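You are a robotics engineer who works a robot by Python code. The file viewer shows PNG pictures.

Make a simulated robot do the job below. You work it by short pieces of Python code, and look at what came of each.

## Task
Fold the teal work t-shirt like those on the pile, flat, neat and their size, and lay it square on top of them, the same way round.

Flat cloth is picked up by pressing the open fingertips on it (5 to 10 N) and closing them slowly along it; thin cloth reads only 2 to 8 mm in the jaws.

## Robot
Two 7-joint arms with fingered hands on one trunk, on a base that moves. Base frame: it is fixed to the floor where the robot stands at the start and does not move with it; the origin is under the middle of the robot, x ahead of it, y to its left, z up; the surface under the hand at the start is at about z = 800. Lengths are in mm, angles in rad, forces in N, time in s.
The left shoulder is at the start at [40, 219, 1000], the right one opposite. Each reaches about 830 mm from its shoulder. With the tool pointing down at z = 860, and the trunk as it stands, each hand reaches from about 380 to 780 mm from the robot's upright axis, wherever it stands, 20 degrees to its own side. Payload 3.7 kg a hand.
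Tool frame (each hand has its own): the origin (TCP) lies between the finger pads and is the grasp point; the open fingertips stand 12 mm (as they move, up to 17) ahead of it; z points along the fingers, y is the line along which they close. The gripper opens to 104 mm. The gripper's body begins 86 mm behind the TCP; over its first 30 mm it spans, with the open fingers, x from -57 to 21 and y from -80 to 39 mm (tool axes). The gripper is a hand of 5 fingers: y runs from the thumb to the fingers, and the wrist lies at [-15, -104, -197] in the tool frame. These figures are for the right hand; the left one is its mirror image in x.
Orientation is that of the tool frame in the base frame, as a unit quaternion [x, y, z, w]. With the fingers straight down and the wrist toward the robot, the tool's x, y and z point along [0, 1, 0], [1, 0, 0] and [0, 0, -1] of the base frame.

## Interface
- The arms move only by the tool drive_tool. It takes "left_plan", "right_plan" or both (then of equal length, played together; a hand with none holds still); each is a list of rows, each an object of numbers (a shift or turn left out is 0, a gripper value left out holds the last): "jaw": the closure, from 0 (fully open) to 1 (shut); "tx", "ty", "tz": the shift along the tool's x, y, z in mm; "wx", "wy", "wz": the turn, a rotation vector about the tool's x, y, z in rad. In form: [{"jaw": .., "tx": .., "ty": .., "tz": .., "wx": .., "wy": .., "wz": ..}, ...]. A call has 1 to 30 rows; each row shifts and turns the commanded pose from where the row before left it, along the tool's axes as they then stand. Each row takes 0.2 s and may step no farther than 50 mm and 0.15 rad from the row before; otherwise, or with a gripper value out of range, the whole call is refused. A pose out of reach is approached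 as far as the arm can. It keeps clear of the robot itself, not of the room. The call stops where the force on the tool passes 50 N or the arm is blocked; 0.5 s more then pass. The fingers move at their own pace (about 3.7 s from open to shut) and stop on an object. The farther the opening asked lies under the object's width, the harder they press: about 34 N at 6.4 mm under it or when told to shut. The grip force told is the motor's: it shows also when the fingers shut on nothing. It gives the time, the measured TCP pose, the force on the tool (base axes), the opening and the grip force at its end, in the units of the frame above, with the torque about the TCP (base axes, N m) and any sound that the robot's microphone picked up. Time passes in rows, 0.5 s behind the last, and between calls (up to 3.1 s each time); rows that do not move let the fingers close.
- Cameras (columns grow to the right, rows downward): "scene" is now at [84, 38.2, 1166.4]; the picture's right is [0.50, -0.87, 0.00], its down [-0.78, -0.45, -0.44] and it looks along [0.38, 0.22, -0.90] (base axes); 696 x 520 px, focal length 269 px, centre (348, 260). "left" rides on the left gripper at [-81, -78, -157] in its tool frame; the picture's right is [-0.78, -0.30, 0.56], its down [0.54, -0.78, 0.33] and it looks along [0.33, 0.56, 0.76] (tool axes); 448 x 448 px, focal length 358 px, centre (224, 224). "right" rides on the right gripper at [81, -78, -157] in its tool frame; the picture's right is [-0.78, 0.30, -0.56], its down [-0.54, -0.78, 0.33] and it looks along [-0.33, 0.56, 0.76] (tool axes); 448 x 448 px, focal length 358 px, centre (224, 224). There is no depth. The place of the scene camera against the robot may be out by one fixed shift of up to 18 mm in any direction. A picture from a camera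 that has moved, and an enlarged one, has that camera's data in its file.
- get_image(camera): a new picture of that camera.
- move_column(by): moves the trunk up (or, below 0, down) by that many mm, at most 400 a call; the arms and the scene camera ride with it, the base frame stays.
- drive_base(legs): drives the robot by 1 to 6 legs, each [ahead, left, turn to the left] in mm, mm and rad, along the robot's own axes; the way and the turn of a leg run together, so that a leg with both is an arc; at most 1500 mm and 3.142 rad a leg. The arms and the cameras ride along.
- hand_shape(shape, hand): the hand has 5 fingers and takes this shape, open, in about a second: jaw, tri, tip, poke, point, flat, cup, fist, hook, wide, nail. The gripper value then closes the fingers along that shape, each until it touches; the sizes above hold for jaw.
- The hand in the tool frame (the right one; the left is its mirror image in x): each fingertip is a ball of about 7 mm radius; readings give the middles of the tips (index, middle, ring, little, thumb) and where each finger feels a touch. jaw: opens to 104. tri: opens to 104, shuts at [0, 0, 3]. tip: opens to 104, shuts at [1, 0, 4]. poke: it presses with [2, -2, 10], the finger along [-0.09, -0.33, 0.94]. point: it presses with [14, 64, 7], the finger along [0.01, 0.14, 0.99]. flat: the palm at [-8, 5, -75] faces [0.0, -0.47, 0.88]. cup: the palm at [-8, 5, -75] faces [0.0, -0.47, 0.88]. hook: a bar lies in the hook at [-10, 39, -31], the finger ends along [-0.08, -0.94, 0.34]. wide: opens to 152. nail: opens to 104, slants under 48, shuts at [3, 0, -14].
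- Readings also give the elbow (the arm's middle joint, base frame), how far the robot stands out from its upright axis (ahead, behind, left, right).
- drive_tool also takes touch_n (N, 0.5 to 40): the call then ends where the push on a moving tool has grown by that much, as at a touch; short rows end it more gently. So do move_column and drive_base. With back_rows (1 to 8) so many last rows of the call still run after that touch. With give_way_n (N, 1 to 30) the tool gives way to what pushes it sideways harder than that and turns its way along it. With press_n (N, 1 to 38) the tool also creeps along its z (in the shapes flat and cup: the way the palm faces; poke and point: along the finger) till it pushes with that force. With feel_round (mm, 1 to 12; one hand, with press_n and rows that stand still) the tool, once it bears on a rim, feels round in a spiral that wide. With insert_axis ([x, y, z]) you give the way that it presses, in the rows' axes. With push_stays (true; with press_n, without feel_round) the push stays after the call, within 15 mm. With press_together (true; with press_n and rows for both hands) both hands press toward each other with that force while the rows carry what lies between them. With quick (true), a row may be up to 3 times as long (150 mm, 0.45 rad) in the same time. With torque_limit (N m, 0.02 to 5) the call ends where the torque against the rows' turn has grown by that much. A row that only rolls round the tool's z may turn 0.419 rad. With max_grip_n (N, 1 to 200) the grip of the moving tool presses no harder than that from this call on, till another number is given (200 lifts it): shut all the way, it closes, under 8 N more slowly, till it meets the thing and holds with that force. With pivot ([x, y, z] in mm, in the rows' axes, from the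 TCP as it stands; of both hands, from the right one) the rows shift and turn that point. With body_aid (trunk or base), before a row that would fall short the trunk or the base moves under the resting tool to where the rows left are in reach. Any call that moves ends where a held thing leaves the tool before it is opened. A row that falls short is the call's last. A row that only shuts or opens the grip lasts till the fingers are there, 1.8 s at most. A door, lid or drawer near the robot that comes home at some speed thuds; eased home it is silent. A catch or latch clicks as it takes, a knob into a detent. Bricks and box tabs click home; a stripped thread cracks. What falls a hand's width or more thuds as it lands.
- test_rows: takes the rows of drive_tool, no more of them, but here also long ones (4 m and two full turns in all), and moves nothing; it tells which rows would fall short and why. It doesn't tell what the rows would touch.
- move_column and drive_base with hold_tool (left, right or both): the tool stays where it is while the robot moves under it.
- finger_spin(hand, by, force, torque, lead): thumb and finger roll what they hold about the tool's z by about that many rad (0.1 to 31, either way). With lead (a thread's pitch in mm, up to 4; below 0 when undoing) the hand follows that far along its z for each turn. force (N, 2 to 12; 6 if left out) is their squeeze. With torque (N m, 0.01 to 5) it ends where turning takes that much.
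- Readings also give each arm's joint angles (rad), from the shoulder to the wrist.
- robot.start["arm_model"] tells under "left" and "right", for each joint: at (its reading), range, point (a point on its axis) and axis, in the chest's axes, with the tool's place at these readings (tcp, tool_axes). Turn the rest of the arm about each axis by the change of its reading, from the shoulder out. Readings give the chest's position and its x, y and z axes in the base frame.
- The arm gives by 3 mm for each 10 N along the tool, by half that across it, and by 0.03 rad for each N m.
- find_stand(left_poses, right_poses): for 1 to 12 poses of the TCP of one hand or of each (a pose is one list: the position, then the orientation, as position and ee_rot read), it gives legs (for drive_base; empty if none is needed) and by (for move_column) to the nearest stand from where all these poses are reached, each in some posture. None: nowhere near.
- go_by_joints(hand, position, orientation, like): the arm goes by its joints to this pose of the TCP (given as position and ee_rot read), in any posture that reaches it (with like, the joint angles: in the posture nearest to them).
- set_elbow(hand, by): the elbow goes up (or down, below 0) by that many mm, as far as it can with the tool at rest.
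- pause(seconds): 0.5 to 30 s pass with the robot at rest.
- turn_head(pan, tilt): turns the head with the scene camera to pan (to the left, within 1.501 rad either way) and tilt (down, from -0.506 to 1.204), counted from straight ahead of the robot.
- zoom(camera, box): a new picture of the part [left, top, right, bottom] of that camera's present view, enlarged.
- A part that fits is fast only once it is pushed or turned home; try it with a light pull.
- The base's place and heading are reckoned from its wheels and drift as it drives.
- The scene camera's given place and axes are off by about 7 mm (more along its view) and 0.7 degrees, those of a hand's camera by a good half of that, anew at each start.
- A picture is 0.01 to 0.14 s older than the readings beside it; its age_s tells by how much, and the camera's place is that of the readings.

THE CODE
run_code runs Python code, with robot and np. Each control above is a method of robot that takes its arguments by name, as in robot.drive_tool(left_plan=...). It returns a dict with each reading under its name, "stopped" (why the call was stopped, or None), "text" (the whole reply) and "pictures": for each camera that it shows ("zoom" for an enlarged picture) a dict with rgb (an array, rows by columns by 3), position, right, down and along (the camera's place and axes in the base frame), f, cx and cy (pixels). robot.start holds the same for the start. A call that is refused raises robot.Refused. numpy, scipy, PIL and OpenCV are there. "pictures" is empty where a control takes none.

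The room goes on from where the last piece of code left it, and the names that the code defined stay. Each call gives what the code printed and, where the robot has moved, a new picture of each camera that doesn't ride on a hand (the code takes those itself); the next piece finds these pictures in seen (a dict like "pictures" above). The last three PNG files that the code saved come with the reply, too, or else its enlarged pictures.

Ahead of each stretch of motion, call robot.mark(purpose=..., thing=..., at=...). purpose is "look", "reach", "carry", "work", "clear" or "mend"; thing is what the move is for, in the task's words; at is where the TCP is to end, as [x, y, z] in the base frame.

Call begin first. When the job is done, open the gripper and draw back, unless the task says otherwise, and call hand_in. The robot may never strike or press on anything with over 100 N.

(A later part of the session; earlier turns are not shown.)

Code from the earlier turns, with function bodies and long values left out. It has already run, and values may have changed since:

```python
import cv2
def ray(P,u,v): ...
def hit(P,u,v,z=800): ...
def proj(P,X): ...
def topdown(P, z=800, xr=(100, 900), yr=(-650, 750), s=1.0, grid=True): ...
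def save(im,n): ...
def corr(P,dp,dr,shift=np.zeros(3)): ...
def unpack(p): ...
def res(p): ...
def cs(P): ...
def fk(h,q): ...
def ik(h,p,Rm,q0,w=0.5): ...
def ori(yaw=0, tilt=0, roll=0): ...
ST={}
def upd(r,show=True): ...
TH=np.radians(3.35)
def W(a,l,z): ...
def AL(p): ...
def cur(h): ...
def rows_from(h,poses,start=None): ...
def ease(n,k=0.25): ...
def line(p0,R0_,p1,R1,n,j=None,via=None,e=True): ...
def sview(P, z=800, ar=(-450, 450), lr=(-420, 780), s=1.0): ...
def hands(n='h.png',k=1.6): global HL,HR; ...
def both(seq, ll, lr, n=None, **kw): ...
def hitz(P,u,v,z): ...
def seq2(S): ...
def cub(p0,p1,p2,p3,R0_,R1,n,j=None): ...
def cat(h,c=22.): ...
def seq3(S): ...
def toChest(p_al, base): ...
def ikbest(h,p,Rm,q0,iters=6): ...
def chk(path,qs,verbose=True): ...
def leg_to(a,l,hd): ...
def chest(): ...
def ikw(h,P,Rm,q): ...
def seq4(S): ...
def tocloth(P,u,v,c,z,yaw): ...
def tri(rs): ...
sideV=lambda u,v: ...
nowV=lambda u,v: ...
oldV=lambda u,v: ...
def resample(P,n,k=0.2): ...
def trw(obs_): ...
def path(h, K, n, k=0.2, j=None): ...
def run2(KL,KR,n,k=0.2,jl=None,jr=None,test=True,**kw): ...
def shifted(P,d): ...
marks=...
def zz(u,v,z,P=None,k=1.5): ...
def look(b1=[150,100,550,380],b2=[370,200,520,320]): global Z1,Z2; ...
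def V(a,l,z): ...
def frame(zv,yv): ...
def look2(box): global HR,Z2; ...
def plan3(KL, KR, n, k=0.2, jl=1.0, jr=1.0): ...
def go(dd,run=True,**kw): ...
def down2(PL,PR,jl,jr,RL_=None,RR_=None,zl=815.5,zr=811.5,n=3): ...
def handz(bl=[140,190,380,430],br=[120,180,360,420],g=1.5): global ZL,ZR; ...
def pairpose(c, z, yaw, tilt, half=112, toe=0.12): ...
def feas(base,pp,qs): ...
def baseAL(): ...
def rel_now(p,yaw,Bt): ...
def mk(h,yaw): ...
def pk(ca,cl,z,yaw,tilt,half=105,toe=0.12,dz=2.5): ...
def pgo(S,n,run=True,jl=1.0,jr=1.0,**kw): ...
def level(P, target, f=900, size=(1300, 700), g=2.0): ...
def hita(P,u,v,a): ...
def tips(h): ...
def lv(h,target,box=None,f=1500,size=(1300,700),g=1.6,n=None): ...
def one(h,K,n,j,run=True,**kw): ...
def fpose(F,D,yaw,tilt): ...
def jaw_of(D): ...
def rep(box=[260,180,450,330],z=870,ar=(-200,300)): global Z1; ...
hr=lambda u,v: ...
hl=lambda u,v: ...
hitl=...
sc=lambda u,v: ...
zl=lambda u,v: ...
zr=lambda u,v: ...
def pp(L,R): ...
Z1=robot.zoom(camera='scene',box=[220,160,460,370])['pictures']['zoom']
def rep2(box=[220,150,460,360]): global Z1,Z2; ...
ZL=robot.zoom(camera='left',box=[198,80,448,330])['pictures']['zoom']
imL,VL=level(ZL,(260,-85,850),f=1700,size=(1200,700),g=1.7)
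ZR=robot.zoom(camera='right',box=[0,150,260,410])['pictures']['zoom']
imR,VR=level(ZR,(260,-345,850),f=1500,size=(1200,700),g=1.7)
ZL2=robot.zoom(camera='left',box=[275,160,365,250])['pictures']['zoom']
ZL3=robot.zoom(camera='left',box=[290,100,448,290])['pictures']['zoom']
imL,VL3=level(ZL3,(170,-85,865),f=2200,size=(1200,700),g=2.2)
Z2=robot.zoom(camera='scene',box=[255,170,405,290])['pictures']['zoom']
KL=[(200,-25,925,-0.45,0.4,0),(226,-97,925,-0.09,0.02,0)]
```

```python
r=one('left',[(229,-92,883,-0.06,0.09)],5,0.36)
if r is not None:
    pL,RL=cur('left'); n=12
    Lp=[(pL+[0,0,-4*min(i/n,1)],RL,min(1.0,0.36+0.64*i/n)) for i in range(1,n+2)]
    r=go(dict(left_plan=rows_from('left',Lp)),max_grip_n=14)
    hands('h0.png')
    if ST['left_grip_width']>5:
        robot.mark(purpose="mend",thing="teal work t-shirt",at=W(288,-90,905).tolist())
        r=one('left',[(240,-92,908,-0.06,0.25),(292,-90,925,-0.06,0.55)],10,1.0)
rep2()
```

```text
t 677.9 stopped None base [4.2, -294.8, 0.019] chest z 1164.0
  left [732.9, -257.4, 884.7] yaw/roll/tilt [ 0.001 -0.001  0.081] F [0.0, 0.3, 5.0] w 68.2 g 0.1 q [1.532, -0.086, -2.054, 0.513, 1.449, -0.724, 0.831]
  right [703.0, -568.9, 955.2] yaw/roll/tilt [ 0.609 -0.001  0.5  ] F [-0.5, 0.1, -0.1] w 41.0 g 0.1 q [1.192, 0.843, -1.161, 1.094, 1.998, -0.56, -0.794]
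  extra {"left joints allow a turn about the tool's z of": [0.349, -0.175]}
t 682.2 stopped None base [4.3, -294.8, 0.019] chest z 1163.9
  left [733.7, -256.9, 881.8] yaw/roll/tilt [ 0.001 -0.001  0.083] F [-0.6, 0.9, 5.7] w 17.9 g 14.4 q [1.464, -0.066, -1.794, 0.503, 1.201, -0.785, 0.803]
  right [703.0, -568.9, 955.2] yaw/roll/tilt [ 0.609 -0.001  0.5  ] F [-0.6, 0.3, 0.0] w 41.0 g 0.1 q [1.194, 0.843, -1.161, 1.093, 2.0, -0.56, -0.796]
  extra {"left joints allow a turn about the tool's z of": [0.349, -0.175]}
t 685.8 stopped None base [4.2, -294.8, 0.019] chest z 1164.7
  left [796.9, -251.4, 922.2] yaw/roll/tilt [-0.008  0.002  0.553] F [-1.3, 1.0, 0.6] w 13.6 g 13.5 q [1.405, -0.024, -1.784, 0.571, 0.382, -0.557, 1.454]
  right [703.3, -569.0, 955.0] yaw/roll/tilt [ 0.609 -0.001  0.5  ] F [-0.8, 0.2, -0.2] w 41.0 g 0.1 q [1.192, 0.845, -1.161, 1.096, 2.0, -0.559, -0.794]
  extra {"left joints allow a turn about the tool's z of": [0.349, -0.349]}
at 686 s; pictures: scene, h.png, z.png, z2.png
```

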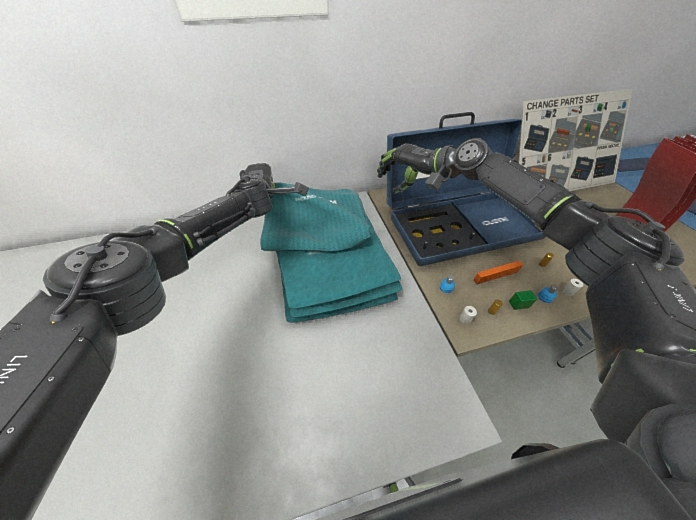

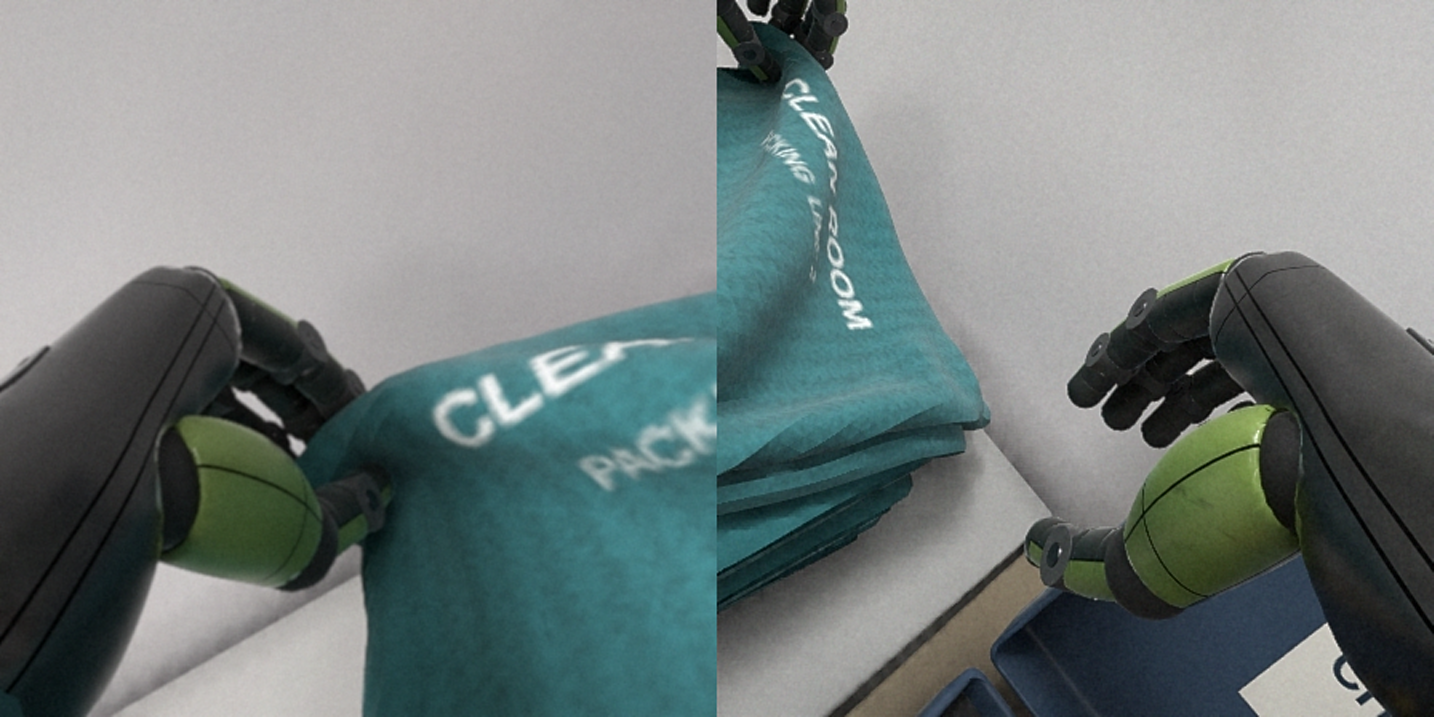

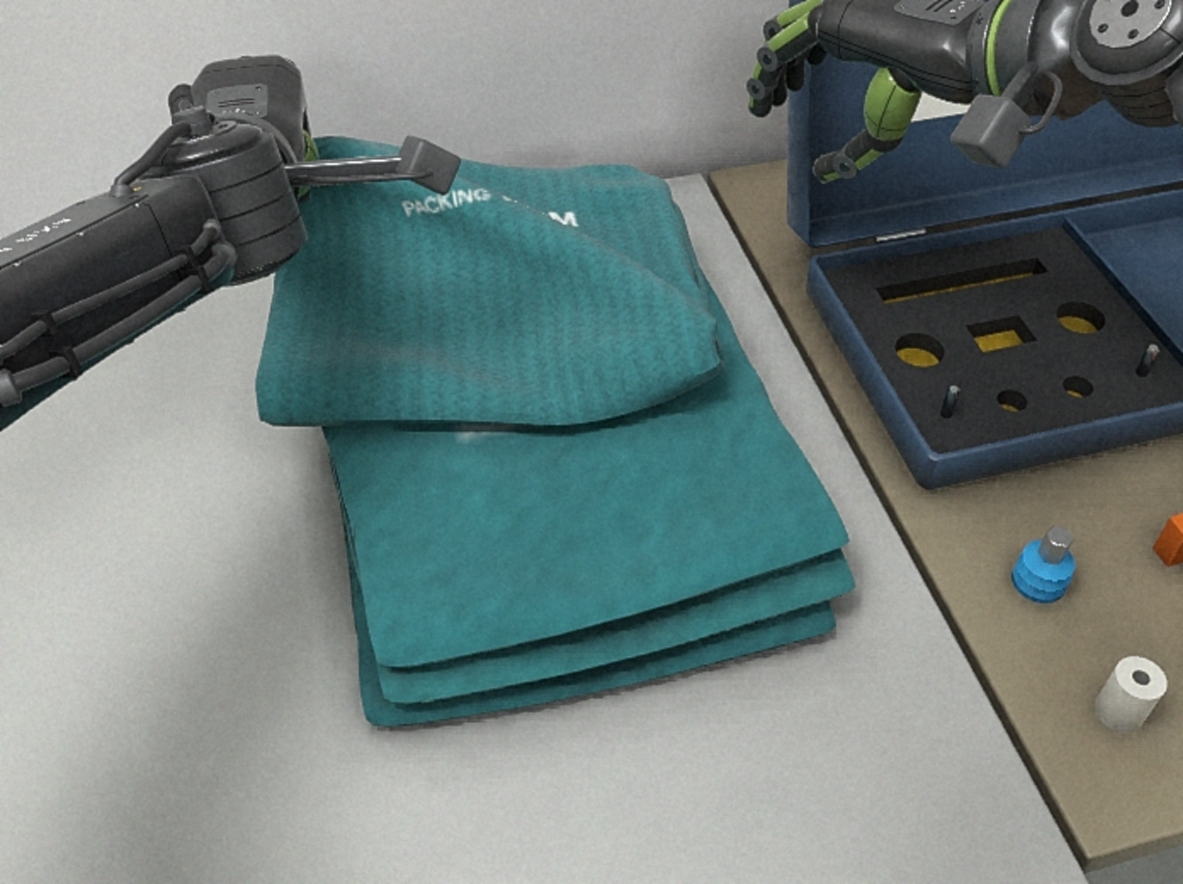

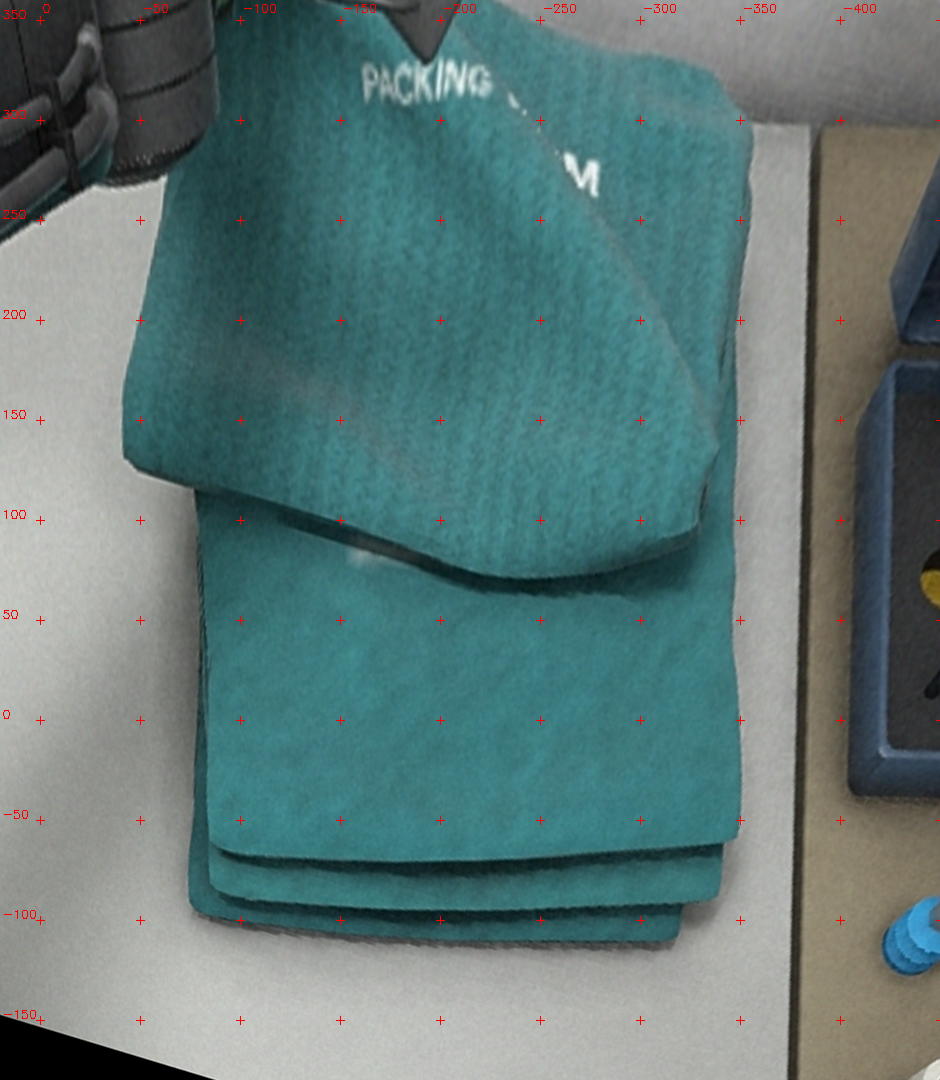

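```python
robot.mark(purpose="mend",thing="teal work t-shirt",at=W(10,-305,898).tolist())
r=one('right',[(80,-375,950,0.35,0.7,0),(10,-330,925,0.18,0.92,0),(10,-305,900,0.1,1.0,0)],14,0.5)
hands()
VR=lv('right',(80,-290,875),box=[20,110,320,410],n='r.png')
Z2=robot.zoom(camera='scene',box=[255,190,405,290])['pictures']['zoom']; save(cv2.resize(np.clip(Z2['rgb']*1.4,0,255).astype(np.uint8),None,fx=2,fy=2,interpolation=cv2.INTER_CUBIC),'z.png')
```

```text
t 689.5 stopped None base [4.2, -294.8, 0.019] chest z 1164.6
  left [796.2, -251.2, 922.3] yaw/roll/tilt [-0.008  0.002  0.553] F [-1.2, 0.8, 0.5] w 13.6 g 13.9 q [1.403, -0.031, -1.784, 0.557, 0.387, -0.55, 1.447]
  right [526.5, -482.2, 900.0] yaw/roll/tilt [ 0.154 -0.004  1.   ] F [-0.9, 0.5, 0.0] w 50.6 g 0.1 q [-0.136, 0.314, -0.143, 2.033, -0.344, -0.23, 0.614]
  extra {"right joints allow a turn about the tool's z of": [0.524, -1.222]}
at 690 s; pictures: scene, h.png, r.png, z.png
```

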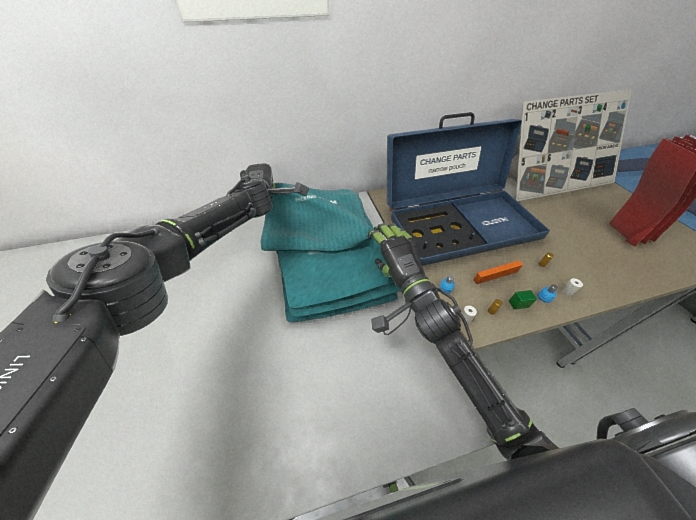

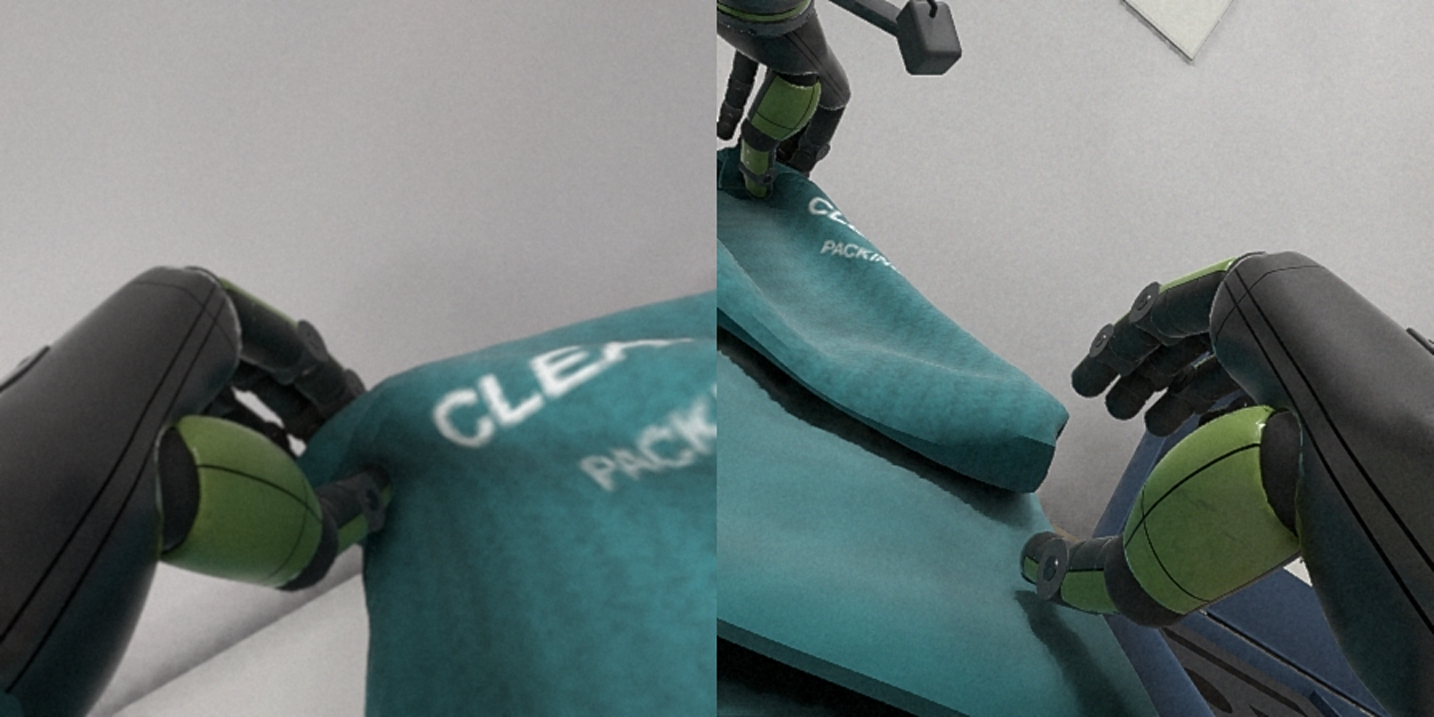

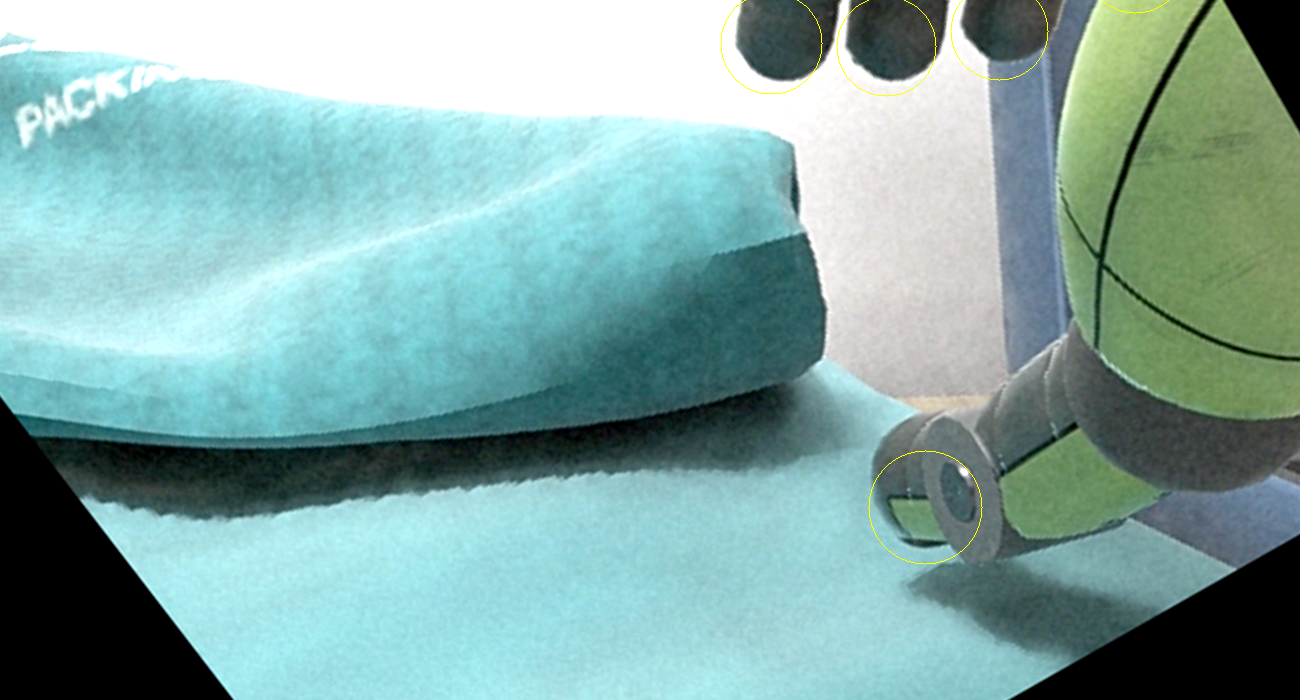

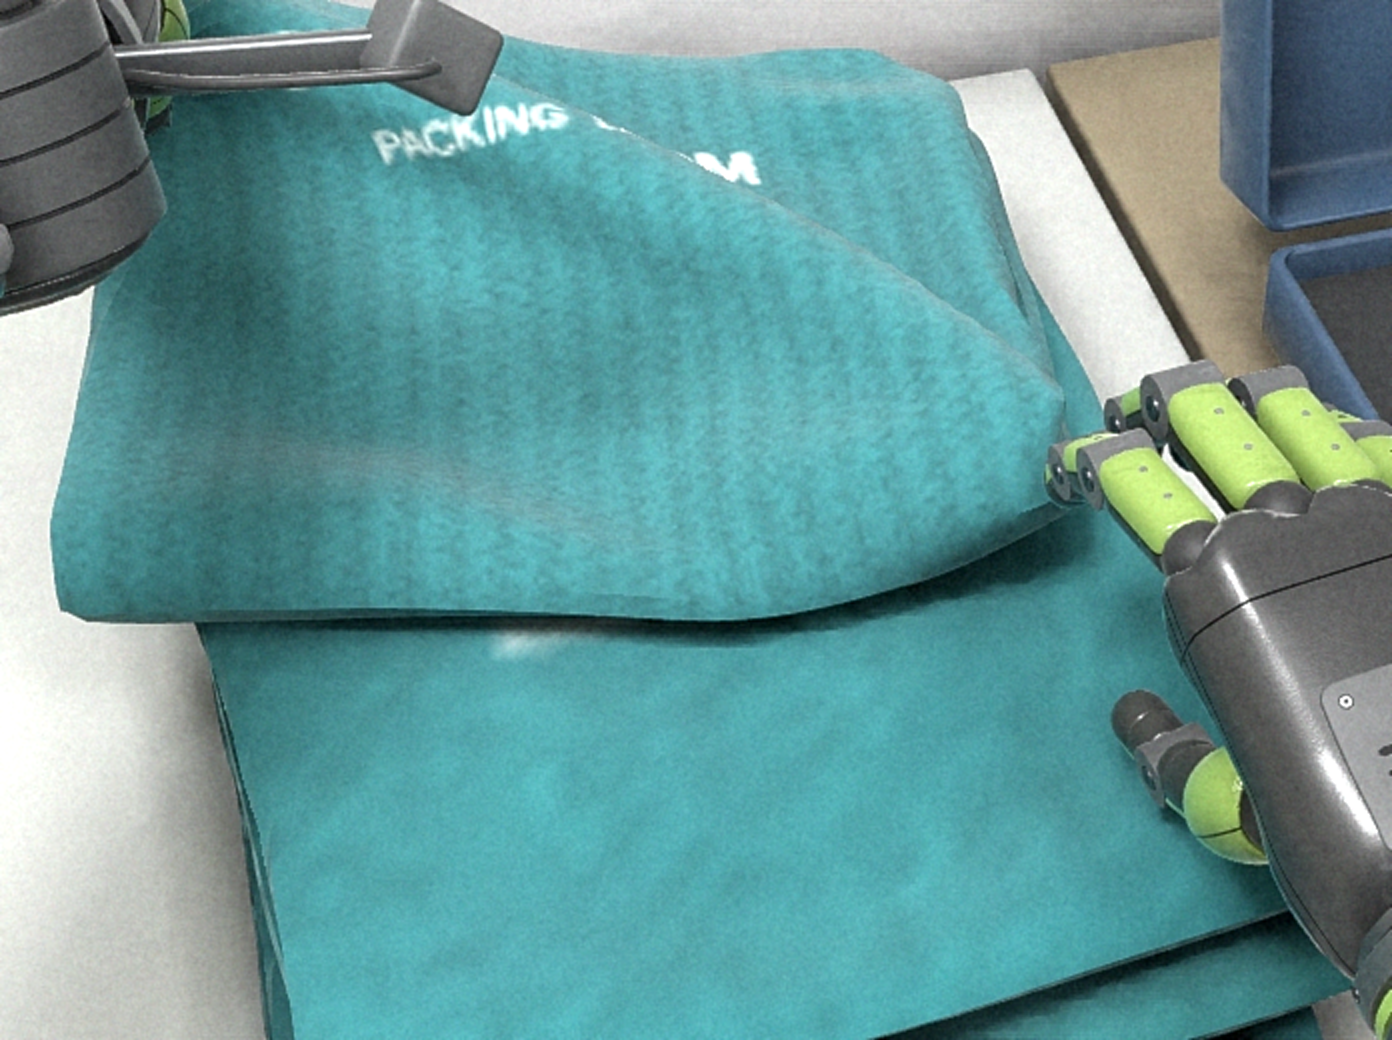

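```python
C2=cs(Z2)
print('nose',trw([(VR,803,235),(cs(Z1),720/1.7,372/1.7)]))
print('top',trw([(VR,793,148),(C2,1062/2,395/2)]))
for a in(65,80,95,110): print(a,'belly',hita(VR,700,405,a),'nose line',hita(VR,700,258,a),'top',hita(VR,700,125,a))
for z in(875,885,895): print(z,hitz(C2,1000/2,545/2,z),hitz(C2,930/2,578/2,z))
print([np.r_[AL(t),t[2]].round() for t in tips('right')])
print('left corner',[hitz(C2,62/2,608/2,z) for z in(850,860,870)])
```

```text
nose (array([  49., -308.,  898.]), [0, 0])
top (array([  77., -314.,  910.]), [0, 0])
65 belly [  65. -296.  868.] nose line [  65. -295.  893.] top [  65. -295.  914.]
80 belly [  80. -299.  865.] nose line [  80. -299.  891.] top [  80. -299.  914.]
95 belly [  95. -303.  862.] nose line [  95. -302.  889.] top [  95. -302.  913.]
110 belly [ 110. -306.  858.] nose line [ 110. -306.  887.] top [ 110. -306.  913.]
875 [  61. -293.  875.] [  55. -270.  875.]
885 [  52. -289.  885.] [  45. -267.  885.]
895 [  42. -285.  895.] [  36. -264.  895.]
[array([  29., -297.,  926.]), array([  30., -314.,  926.]), array([  29., -330.,  928.]), array([  22., -347.,  937.]), array([  -7., -307.,  870.])]
left corner [array([138., -41., 850.]), array([127., -43., 860.]), array([117., -44., 870.])]
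at 690 s; pictures: none, as the robot has not moved
```

```python
robot.mark(purpose="mend",thing="teal work t-shirt",at=W(70,-291,882).tolist())
yaw,tilt=0.08,0.98
p,R=cur('right'); P=[]
P1,R1=fpose((80,-289,921),64,yaw,tilt)
for s in(0.15,0.42,0.72,0.92,1.0): P.append((p+(P1-p)*s,R1,jaw_of(64)))
for s in np.linspace(1/5,1,5):
    D=64-27*s; P.append((*fpose((80,-289,921-22*s),D,yaw,tilt),jaw_of(D)))
for s in np.linspace(1/3,1,3):
    D=37-14*s; P.append((*fpose((80,-289,899-6*s),D,yaw,tilt),jaw_of(D)))
P+= [(P[-1][0],R1,1.0)]*2
r=go({'right_plan':rows_from('right',P)},max_grip_n=14)
VR=lv('right',(70,-290,878),n='r.png')
if r is not None and ST['right_grip_width']>4:
    robot.mark(purpose="clear",thing="teal work t-shirt",at=W(190,10,900).tolist())
    pL,RL=cur('left'); Lp=line(pL,RL,W(284,-90,893),ori(TH-0.06,0.5,0),4,1.0)
    for s in np.linspace(1/8,1,8): Lp.append((W(284+8*s,-90,893+10*s),ori(TH-0.06,0.5+0.05*s,0),0.87-0.36*s))
    for s in(0.12,0.35,0.65,0.9,1.0): Lp.append((W(292-30*s*s,-90+30*s*s,903+55*s),ori(TH-0.06-0.1*s,0.55,0),0.51))
    r=go({'left_plan':rows_from('left',Lp)})
    if r is not None: r=one('left',[(225,5,935,-0.45,0.62,0),(185,22,880,-0.75,0.72,0)],8,0.55)
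hands()
ZL=robot.zoom(camera='left',box=[198,80,448,330])['pictures']['zoom']
imL,VL=level(ZL,(260,-85,850),f=1500,size=(1200,700),g=1.7); save(imL,'l.png')
Z1=robot.zoom(camera='scene',box=[220,150,460,360])['pictures']['zoom']; save(cv2.resize(Z1['rgb'],None,fx=1.7,fy=1.7,interpolation=cv2.INTER_CUBIC),'z.png')
```

```text
t 694.1 stopped None base [4.2, -294.8, 0.019] chest z 1164.6
  left [796.4, -250.9, 922.3] yaw/roll/tilt [-0.008  0.002  0.553] F [-1.3, 0.8, 0.4] w 13.6 g 14.0 q [1.403, -0.03, -1.784, 0.559, 0.386, -0.552, 1.449]
  right [587.4, -463.1, 885.1] yaw/roll/tilt [0.144 0.005 0.982] F [-1.2, 0.8, 0.5] w 0.0 g 13.4 q [0.056, 0.234, -0.194, 1.813, -0.356, -0.222, 0.588]
  extra {'left_mean force': [-1.34, 0.77, 0.45], 'right_mean force': [-1.29, 0.65, 0.61], "right joints allow a turn about the tool's z of": [0.349, -5.236]}
at 694 s; pictures: scene, h.png, l.png, z.png
```

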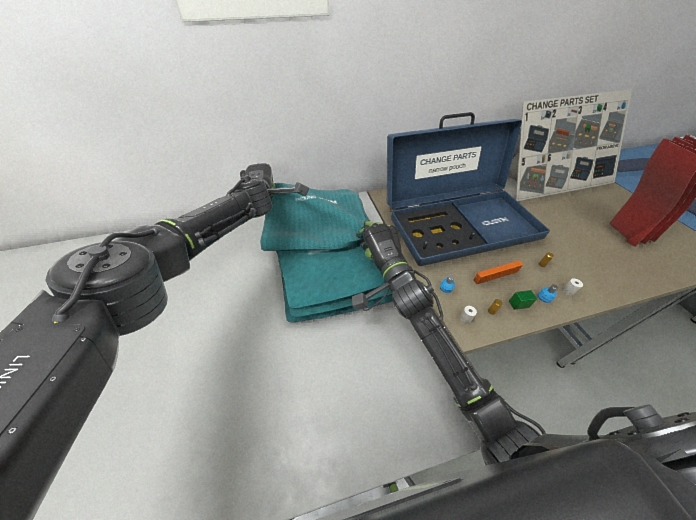

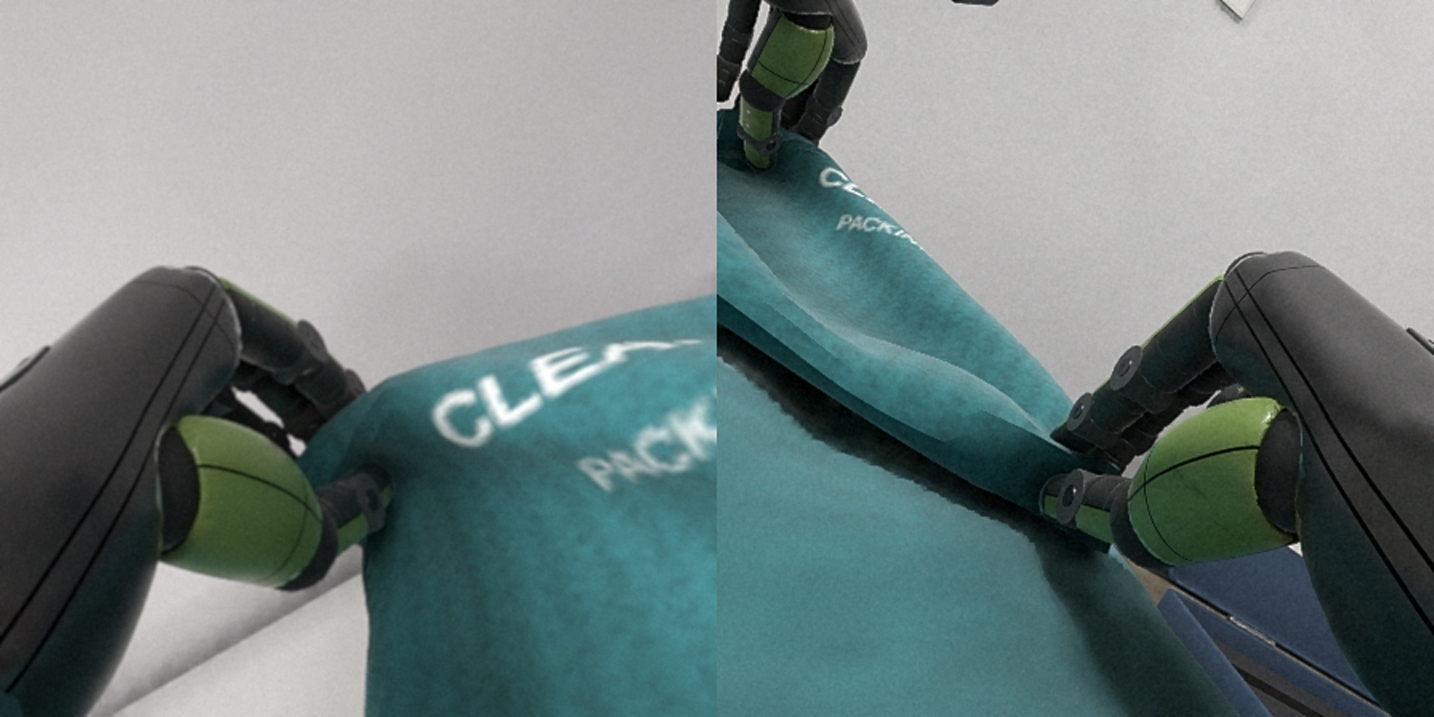

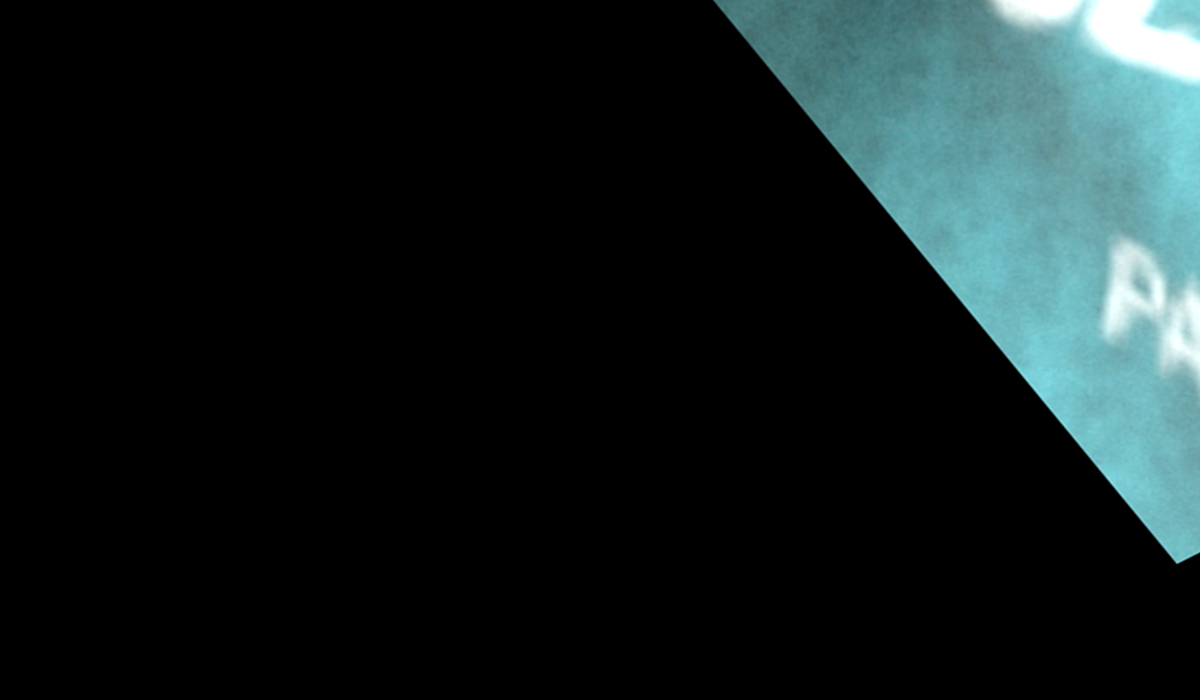

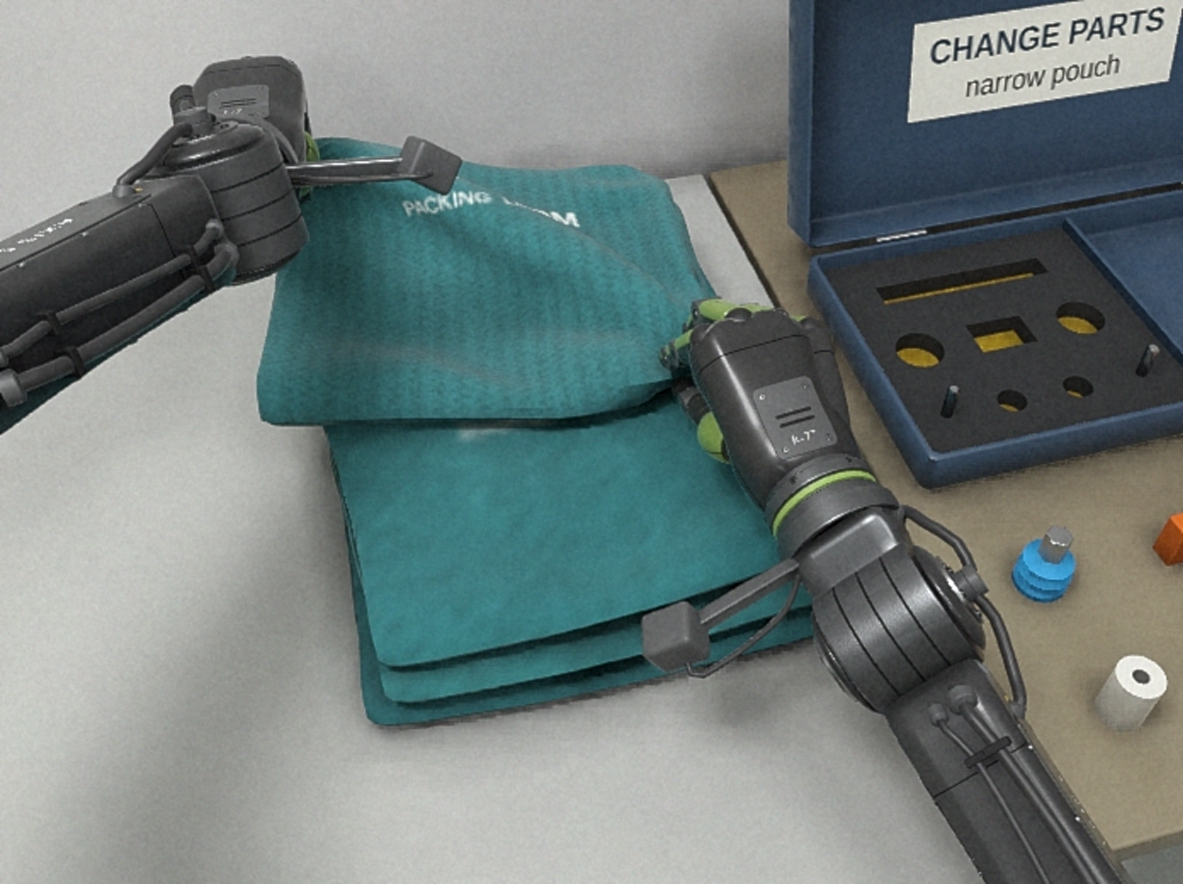

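```python
VR=lv('right',(72,-291,882),box=[150,230,290,370],f=3000,g=2.2,n='r.png')
Z2=robot.zoom(camera='scene',box=[335,210,395,260])['pictures']['zoom']; save(cv2.resize(np.clip(Z2['rgb']*1.4,0,255).astype(np.uint8),None,fx=1.5,fy=1.5,interpolation=cv2.INTER_CUBIC),'z.png')
print([np.r_[AL(t),t[2]].round() for t in tips('right')])
```

```text
[array([  79., -284.,  888.]), array([  79., -300.,  887.]), array([  75., -317.,  886.]), array([  65., -333.,  894.]), array([  67., -289.,  872.])]
at 694 s; pictures: r.png, z.png
```

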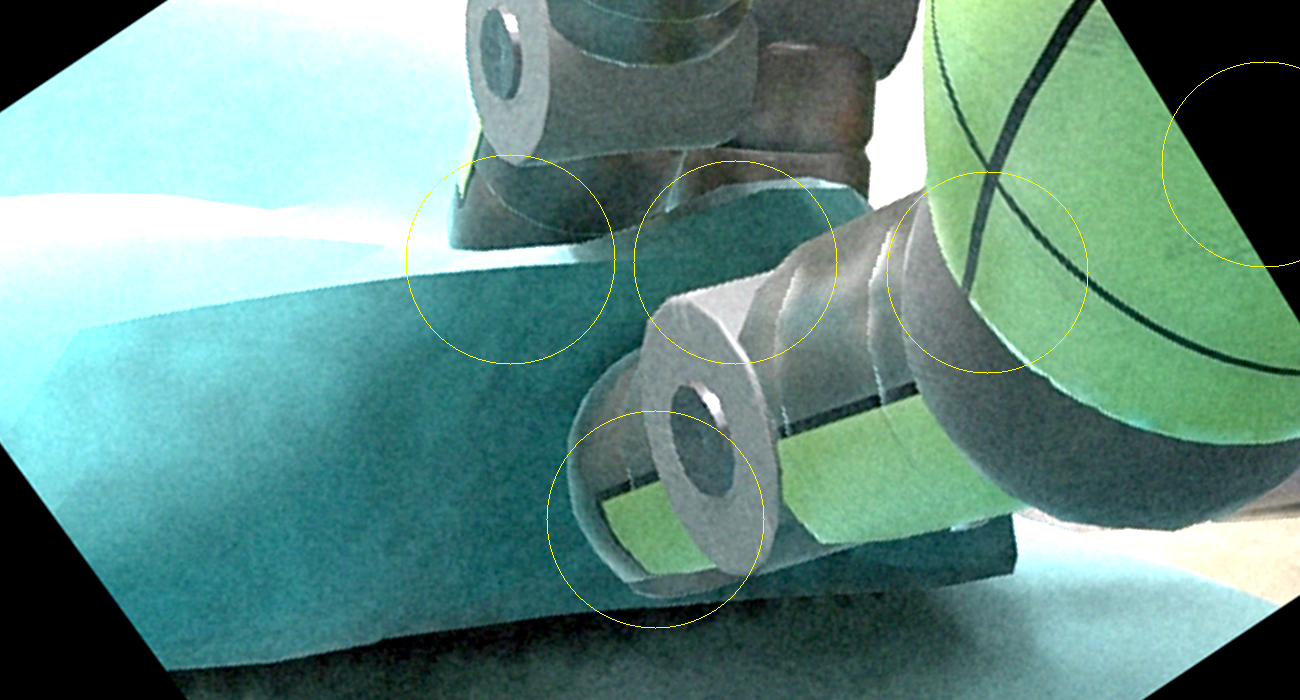

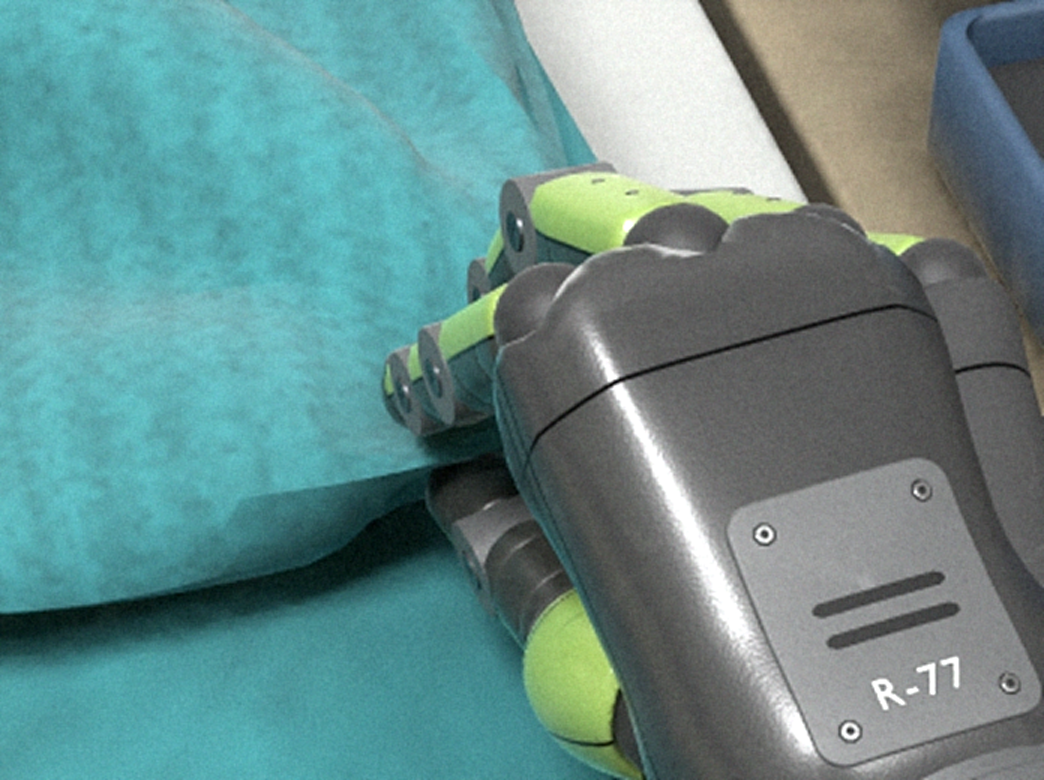

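```python
robot.mark(purpose="clear",thing="teal work t-shirt",at=W(185,22,880).tolist())
pL,RL=cur('left'); Lp=line(pL,RL,W(284,-90,893),ori(TH-0.06,0.5,0),4,1.0)
for s in np.linspace(1/8,1,8): Lp.append((W(284+8*s,-90,893+10*s),ori(TH-0.06,0.5+0.05*s,0),0.87-0.36*s))
for s in(0.12,0.35,0.65,0.9,1.0): Lp.append((W(292-30*s*s,-90+30*s*s,903+55*s),ori(TH-0.06-0.1*s,0.55,0),0.51))
pR,RR=cur('right'); Rp=line(pR,RR,W(62,-298,884),ori(TH+0.08,0.92,0),4,1.0); Rp+= [Rp[-1]]*(len(Lp)-4)
r=go({'left_plan':rows_from('left',Lp),'right_plan':rows_from('right',Rp)})
if r is not None: r=one('left',[(225,5,935,-0.45,0.62,0),(185,25,880,-0.75,0.72,0)],8,0.55)
hands()
ZL=robot.zoom(camera='left',box=[198,80,448,330])['pictures']['zoom']
imL,VL=level(ZL,(260,-85,850),f=1500,size=(1200,700),g=1.7); save(imL,'l.png')
Z1=robot.zoom(camera='scene',box=[220,150,460,360])['pictures']['zoom']; save(cv2.resize(Z1['rgb'],None,fx=1.7,fy=1.7,interpolation=cv2.INTER_CUBIC),'z.png')
```

```text
t 698.5 stopped None base [4.2, -294.8, 0.019] chest z 1164.2
  left [765.3, -222.7, 958.0] yaw/roll/tilt [-0.092  0.001  0.549] F [-0.9, 1.0, 1.0] w 51.0 g 0.1 q [1.464, 0.25, -1.703, 1.014, 0.36, -0.658, 1.393]
  right [579.4, -471.8, 884.4] yaw/roll/tilt [ 0.137 -0.     0.924] F [-0.8, 1.0, 0.1] w 0.0 g 13.9 q [0.052, 0.307, -0.222, 1.869, -0.298, -0.326, 0.595]
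  extra {"left joints allow a turn about the tool's z of": [0.698, -1.047], "right joints allow a turn about the tool's z of": [0.524, -5.236]}
t 701.3 stopped None base [4.2, -294.8, 0.019] chest z 1164.3
  left [683.5, -143.8, 880.0] yaw/roll/tilt [-0.693 -0.003  0.719] F [-1.2, 0.2, 1.1] w 46.6 g 0.0 q [1.098, 0.656, -1.415, 1.133, 0.014, 0.234, 1.22]
  right [579.4, -471.3, 884.5] yaw/roll/tilt [ 0.137 -0.     0.924] F [-0.6, 0.9, 0.3] w 0.0 g 14.0 q [0.052, 0.307, -0.222, 1.868, -0.298, -0.326, 0.595]
  extra {"left joints allow a turn about the tool's z of": [0.873, -3.316]}
at 701 s; pictures: scene, h.png, l.png, z.png
```

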